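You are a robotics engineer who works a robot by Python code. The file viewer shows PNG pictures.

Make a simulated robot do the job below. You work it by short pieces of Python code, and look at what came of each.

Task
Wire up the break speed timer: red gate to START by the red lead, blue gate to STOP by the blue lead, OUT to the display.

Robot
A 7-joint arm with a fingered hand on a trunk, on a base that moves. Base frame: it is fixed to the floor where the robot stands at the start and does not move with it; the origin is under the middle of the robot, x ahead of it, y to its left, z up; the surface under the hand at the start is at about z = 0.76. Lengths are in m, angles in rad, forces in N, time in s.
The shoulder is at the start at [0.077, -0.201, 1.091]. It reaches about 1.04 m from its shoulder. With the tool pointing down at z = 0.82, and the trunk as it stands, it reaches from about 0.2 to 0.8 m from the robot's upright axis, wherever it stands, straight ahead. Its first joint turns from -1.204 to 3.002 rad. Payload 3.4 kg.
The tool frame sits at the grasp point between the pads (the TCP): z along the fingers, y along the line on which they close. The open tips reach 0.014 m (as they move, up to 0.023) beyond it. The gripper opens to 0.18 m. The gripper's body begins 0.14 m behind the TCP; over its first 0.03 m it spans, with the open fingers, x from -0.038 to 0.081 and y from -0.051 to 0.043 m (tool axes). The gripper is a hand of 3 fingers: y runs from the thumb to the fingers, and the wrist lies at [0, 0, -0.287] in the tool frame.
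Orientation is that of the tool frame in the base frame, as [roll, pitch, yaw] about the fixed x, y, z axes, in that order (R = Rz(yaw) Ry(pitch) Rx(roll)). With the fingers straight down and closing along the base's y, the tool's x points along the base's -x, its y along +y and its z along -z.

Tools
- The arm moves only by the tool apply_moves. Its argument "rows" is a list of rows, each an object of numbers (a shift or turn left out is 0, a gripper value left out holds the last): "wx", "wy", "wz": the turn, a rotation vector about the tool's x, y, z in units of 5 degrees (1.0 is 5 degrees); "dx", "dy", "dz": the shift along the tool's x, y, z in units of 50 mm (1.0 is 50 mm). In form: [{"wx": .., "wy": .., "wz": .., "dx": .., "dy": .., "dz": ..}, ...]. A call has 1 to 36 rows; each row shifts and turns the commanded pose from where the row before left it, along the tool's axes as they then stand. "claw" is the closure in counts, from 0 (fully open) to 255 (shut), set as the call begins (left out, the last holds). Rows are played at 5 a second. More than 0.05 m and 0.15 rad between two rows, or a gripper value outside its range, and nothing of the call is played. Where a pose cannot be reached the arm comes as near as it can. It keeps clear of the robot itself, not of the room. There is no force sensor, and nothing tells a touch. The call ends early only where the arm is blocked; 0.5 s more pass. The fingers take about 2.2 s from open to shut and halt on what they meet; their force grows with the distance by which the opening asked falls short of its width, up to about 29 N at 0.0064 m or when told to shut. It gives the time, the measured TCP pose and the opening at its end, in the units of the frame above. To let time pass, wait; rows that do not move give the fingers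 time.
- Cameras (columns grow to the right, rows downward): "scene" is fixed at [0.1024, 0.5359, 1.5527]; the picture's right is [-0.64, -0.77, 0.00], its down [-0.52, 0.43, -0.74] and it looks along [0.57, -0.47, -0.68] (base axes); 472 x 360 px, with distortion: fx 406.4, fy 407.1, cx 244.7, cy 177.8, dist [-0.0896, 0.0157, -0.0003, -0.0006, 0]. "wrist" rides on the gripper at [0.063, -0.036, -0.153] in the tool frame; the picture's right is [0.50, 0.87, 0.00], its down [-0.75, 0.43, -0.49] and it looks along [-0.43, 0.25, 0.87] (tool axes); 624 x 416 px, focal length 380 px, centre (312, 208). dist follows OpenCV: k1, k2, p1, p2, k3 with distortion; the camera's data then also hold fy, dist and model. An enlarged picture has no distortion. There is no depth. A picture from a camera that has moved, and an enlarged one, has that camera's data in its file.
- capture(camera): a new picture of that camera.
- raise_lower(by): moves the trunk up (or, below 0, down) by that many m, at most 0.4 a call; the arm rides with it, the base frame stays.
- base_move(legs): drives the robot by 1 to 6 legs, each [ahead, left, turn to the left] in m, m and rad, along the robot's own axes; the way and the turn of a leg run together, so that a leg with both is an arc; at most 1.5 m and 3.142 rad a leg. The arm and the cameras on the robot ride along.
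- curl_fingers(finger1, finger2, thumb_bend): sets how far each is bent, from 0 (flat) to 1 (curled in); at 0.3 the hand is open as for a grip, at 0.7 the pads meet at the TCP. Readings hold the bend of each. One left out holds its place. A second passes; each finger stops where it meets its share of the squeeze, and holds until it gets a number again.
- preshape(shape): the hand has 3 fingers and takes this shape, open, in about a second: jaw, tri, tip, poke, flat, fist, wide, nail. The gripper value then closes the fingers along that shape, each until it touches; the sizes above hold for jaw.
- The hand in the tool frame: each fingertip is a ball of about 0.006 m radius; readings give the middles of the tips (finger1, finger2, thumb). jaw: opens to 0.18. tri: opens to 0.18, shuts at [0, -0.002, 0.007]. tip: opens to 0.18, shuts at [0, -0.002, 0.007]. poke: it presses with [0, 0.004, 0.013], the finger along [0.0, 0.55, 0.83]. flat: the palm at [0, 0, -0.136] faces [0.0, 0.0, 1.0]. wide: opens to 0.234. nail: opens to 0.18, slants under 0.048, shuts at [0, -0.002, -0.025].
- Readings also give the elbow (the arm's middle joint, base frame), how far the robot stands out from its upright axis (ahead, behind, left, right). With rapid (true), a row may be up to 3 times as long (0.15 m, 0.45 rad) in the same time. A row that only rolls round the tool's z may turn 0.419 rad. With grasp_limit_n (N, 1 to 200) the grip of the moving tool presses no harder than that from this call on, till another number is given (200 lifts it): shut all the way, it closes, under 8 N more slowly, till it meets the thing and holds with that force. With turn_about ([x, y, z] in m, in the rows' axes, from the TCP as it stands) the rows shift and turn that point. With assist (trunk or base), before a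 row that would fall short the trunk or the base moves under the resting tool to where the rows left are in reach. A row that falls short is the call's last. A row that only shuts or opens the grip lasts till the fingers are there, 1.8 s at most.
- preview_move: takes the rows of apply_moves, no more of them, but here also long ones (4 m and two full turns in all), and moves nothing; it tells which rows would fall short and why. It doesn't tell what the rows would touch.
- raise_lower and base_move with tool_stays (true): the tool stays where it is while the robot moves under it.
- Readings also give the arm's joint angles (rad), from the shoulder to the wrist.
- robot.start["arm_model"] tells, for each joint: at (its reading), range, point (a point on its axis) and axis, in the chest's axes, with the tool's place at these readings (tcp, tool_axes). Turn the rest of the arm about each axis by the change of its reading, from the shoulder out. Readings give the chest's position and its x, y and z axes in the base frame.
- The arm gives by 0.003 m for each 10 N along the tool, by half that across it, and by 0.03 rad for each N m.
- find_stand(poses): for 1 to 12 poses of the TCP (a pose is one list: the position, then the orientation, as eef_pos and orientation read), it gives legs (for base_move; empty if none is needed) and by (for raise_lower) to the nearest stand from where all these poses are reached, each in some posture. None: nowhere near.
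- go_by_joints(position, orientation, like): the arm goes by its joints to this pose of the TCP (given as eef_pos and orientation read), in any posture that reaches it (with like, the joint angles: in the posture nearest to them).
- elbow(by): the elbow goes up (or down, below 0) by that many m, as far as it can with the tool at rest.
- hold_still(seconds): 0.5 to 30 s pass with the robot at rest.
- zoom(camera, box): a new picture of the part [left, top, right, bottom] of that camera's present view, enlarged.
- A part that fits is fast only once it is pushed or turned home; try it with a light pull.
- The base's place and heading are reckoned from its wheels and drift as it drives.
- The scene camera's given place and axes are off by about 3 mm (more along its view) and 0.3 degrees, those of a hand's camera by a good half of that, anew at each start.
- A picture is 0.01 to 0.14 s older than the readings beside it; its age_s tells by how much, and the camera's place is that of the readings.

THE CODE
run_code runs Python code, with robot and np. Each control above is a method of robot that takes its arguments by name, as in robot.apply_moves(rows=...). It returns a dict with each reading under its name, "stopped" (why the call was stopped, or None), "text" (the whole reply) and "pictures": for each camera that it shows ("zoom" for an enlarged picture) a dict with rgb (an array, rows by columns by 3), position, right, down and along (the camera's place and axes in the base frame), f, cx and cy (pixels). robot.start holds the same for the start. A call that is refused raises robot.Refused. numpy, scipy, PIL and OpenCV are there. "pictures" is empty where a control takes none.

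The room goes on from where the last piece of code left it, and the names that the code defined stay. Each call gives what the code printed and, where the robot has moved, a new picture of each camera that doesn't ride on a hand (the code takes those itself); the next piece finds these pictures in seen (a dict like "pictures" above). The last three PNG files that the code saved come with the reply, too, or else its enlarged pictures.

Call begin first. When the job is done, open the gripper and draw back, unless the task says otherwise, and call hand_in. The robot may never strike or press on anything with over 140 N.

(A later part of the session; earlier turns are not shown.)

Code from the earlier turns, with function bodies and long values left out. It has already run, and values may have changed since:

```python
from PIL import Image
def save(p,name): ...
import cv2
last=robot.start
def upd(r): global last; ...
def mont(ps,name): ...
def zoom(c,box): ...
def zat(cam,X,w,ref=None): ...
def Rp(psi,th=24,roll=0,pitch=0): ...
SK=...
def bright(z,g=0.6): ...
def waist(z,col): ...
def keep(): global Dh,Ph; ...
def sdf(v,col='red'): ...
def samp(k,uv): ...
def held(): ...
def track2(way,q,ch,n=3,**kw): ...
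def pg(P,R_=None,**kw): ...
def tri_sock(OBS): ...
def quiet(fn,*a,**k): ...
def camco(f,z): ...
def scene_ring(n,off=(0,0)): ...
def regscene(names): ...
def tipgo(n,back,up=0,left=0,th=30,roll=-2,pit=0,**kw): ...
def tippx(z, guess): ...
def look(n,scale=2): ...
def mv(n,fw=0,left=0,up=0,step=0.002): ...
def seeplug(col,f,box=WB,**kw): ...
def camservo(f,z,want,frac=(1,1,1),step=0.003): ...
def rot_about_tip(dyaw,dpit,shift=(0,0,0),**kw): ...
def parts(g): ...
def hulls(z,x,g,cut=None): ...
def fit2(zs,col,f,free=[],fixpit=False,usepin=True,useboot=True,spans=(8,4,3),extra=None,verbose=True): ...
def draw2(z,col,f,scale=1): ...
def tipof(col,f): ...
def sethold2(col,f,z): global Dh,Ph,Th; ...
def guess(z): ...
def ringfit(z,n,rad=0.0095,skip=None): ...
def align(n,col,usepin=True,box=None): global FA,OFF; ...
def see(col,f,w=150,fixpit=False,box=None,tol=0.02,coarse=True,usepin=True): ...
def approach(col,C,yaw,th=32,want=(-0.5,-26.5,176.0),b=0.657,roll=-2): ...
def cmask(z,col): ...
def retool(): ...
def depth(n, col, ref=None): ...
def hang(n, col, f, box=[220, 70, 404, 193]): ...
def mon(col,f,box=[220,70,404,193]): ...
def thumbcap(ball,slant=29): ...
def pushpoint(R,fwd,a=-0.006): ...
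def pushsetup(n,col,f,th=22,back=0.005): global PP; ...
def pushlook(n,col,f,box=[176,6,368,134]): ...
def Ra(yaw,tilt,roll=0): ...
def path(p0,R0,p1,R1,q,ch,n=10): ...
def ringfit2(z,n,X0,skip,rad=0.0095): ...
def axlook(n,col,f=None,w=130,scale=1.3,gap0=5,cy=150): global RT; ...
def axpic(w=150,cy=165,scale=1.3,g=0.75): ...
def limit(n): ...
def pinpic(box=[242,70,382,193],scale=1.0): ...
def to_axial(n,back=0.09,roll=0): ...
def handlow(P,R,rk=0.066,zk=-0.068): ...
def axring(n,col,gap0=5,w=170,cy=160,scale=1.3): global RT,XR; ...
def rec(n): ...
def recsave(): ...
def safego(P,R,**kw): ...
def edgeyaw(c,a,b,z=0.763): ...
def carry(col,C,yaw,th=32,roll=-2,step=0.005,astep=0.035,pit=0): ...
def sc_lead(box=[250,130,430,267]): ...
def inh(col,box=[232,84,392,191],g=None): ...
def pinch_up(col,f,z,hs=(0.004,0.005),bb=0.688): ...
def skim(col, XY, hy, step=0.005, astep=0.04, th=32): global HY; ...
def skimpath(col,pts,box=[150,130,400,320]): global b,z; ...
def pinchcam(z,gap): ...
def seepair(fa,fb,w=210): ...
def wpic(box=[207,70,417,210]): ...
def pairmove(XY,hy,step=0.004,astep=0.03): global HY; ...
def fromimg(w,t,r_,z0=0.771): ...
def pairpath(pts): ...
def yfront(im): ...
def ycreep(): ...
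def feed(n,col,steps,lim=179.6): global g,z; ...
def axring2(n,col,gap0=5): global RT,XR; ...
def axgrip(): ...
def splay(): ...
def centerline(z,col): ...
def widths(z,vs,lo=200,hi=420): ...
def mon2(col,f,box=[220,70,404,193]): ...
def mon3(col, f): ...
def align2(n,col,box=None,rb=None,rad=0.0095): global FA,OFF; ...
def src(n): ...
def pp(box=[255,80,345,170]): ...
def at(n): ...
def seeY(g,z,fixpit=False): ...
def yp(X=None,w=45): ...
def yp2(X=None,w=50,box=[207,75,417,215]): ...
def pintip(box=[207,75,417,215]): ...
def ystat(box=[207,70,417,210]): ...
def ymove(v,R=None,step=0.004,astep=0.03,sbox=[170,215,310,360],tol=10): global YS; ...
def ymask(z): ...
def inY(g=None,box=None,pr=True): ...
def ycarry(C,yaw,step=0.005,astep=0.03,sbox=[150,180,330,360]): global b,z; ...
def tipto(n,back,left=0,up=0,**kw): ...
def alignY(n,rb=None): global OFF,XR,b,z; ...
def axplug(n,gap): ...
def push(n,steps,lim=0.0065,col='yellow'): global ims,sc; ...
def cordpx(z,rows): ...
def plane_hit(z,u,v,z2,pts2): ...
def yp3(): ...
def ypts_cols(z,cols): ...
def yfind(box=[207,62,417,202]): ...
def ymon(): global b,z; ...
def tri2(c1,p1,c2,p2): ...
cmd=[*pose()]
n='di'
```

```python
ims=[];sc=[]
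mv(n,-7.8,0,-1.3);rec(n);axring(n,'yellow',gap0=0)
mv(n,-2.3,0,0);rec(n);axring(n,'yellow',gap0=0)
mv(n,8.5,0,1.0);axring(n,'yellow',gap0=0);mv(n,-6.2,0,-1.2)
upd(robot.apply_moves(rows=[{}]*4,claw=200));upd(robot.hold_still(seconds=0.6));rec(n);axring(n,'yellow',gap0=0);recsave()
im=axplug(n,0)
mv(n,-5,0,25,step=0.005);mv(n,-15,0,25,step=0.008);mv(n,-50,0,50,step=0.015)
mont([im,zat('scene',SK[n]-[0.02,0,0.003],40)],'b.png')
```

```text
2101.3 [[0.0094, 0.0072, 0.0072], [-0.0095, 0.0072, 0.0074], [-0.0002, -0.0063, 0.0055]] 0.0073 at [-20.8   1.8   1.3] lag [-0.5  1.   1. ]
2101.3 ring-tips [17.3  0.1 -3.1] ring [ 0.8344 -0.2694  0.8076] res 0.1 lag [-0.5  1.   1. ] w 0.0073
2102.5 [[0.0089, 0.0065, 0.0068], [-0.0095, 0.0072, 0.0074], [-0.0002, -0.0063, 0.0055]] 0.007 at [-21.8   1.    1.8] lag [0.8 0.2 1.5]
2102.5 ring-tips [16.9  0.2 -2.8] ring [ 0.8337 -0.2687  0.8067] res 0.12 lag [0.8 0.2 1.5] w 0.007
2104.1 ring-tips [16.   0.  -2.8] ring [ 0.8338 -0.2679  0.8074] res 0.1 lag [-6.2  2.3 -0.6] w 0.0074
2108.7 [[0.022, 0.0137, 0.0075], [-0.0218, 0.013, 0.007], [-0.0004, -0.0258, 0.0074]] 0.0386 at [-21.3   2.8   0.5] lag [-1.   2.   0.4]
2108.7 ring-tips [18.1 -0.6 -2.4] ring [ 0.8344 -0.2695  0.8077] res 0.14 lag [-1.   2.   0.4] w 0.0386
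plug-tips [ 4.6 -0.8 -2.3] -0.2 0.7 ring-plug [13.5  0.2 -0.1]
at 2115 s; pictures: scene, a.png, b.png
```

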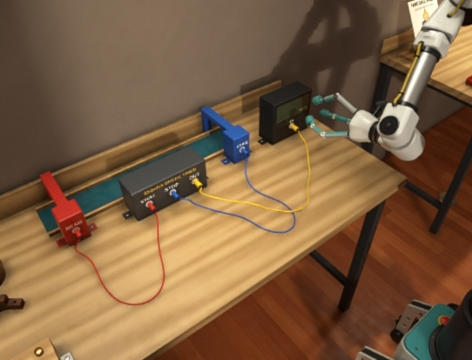

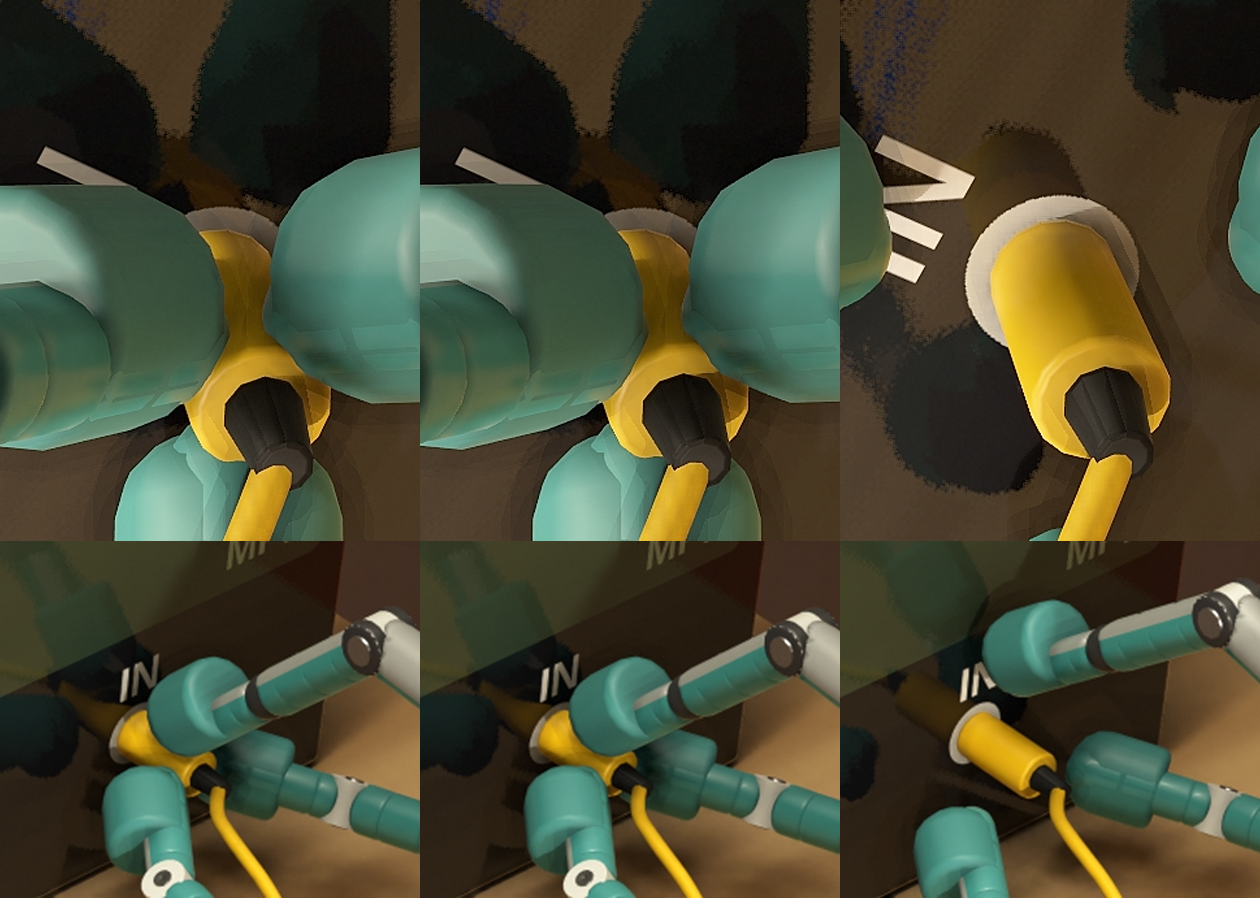

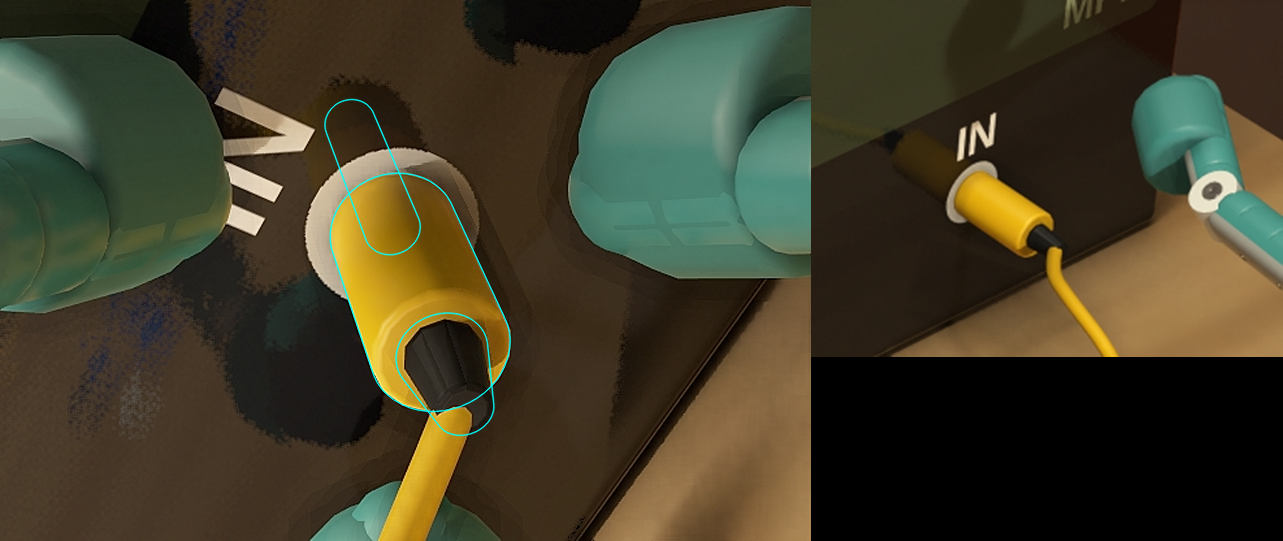

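```python
P=np.array([0.70,-0.27,0.99]);safego(P,cmd[1],step=0.02,quiet=True)
safego(P,Rp(15,30,-2),step=0.02,astep=0.08)
upd(robot.preshape(shape='jaw'));upd(robot.apply_moves(rows=[{}]*5,claw=0))
R=Rp(0,20,-2);W=[]
for nm in ('di','bg'):
    P=np.array([SK[nm][0]-0.045,SK[nm][1],1.0])
    if safego(P,R,step=0.025,astep=0.08,quiet=True) is not None:
        upd(robot.hold_still(seconds=0.7));W.append(bright(zat('wrist',SK[nm]-[0.012,0,0],104),0.7))
mont(W,'a.png')
safego(np.array([0.55,-0.30,1.05]),Rp(5,20,-2),step=0.025,astep=0.08);upd(robot.hold_still(seconds=2))
Z=[zoom('scene',[u-22,v-17,u+22,v+17]) for u,v in ((77,234),(152,207),(176,195),(197,183),(245,152),(295,127))]
A=[np.asarray(q['rgb']).astype(np.uint8)[:360,:466] for q in Z]
Image.fromarray(np.vstack([np.hstack(A[:3]),np.hstack(A[3:])])).save('b.png')
s=robot.capture(camera='scene')['pictures']['scene'];mont([cv2.resize(np.asarray(q['rgb']).astype(np.uint8),None,fx=1.6,fy=1.6) for q in (robot.start['pictures']['scene'],s)],'c.png');print(last['text'])
```

```text
at [ 0.6985 -0.2681  0.9897] err mm [-1.5  1.9 -0.3] deg [ 0.05 -0.2   0.05] w 0.0386
at [ 0.5488 -0.2998  1.0491] err mm [-1.2  0.2 -0.9] deg [ 0.16 -0.53 -0.21] w 0.1795
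time_s: 2134.7
eef_pos: [0.5489, -0.299, 1.0502]
orientation: [-2.986, -0.323, -0.461]
width: 0.1795
shape: jaw
bend: [0.3, 0.3, 0.3]
fingertips: [[0.0839, 0.0482, 0.0065], [-0.0836, 0.0482, 0.0072], [-0.0004, -0.0962, 0.0067]]
joint angles: [2.634, 0.463, -2.016, 1.99, -1.162, 1.232, 0.19]
elbow: [0.3636, -0.6335, 1.4076]
trunk travel left (down, up): [-0.237, 0.305]
robot x, y, heading: [0.0809, -0.2803, -0.017]
stands out: [0.535, 0.28, 0.268, 0.427]
chest position: [0.1276, -0.2837, 1.1319]
chest axes: [[0.9896, -0.0169, -0.1428], [0.0176, 0.9998, 0.003], [0.1427, -0.0055, 0.9897]]
at 2135 s; pictures: scene, a.png, b.png, c.png
```

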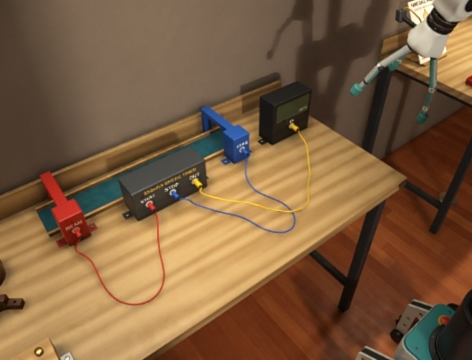

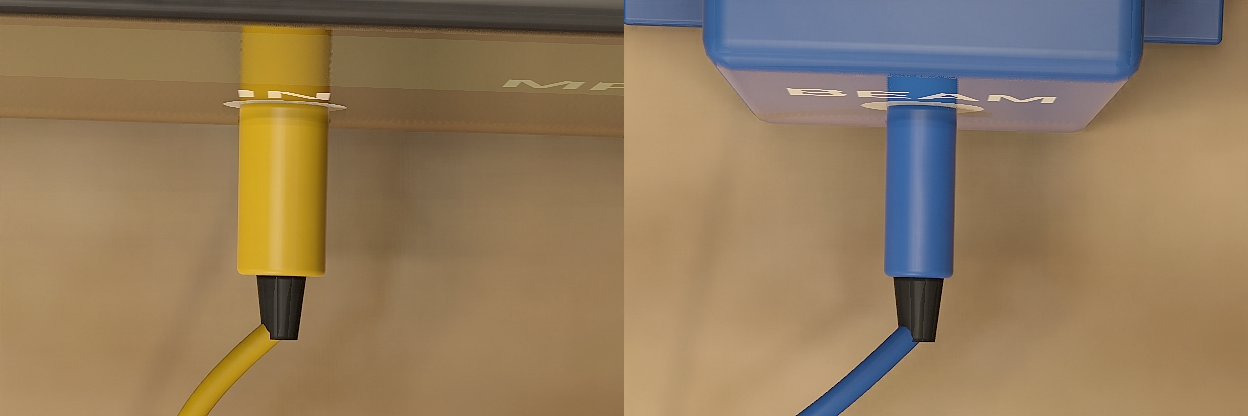

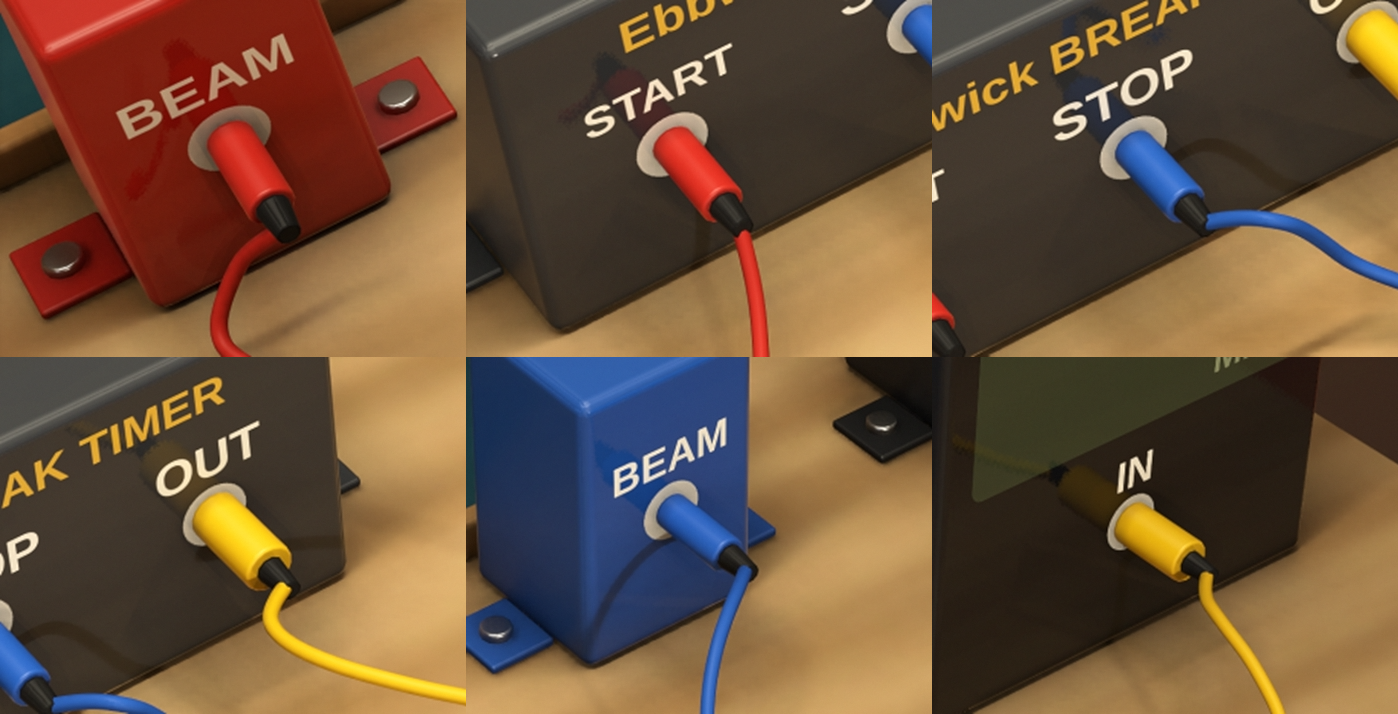

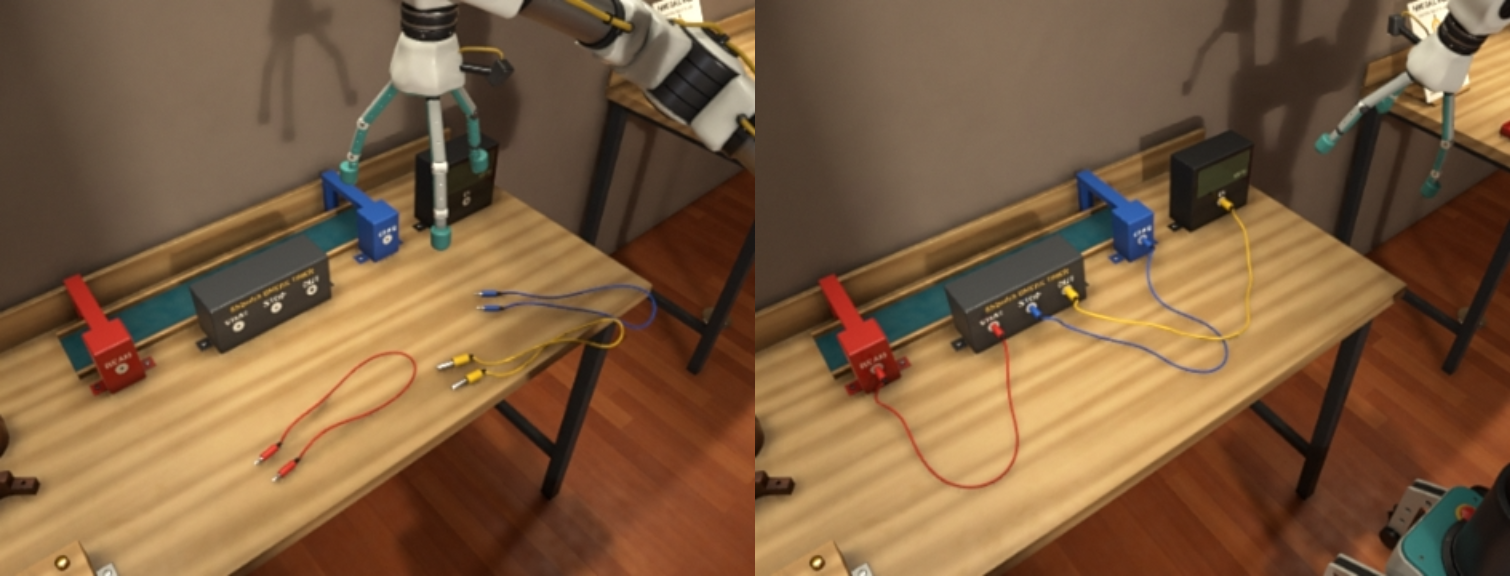

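Request:
hand_in()

```text
Handed in.
```

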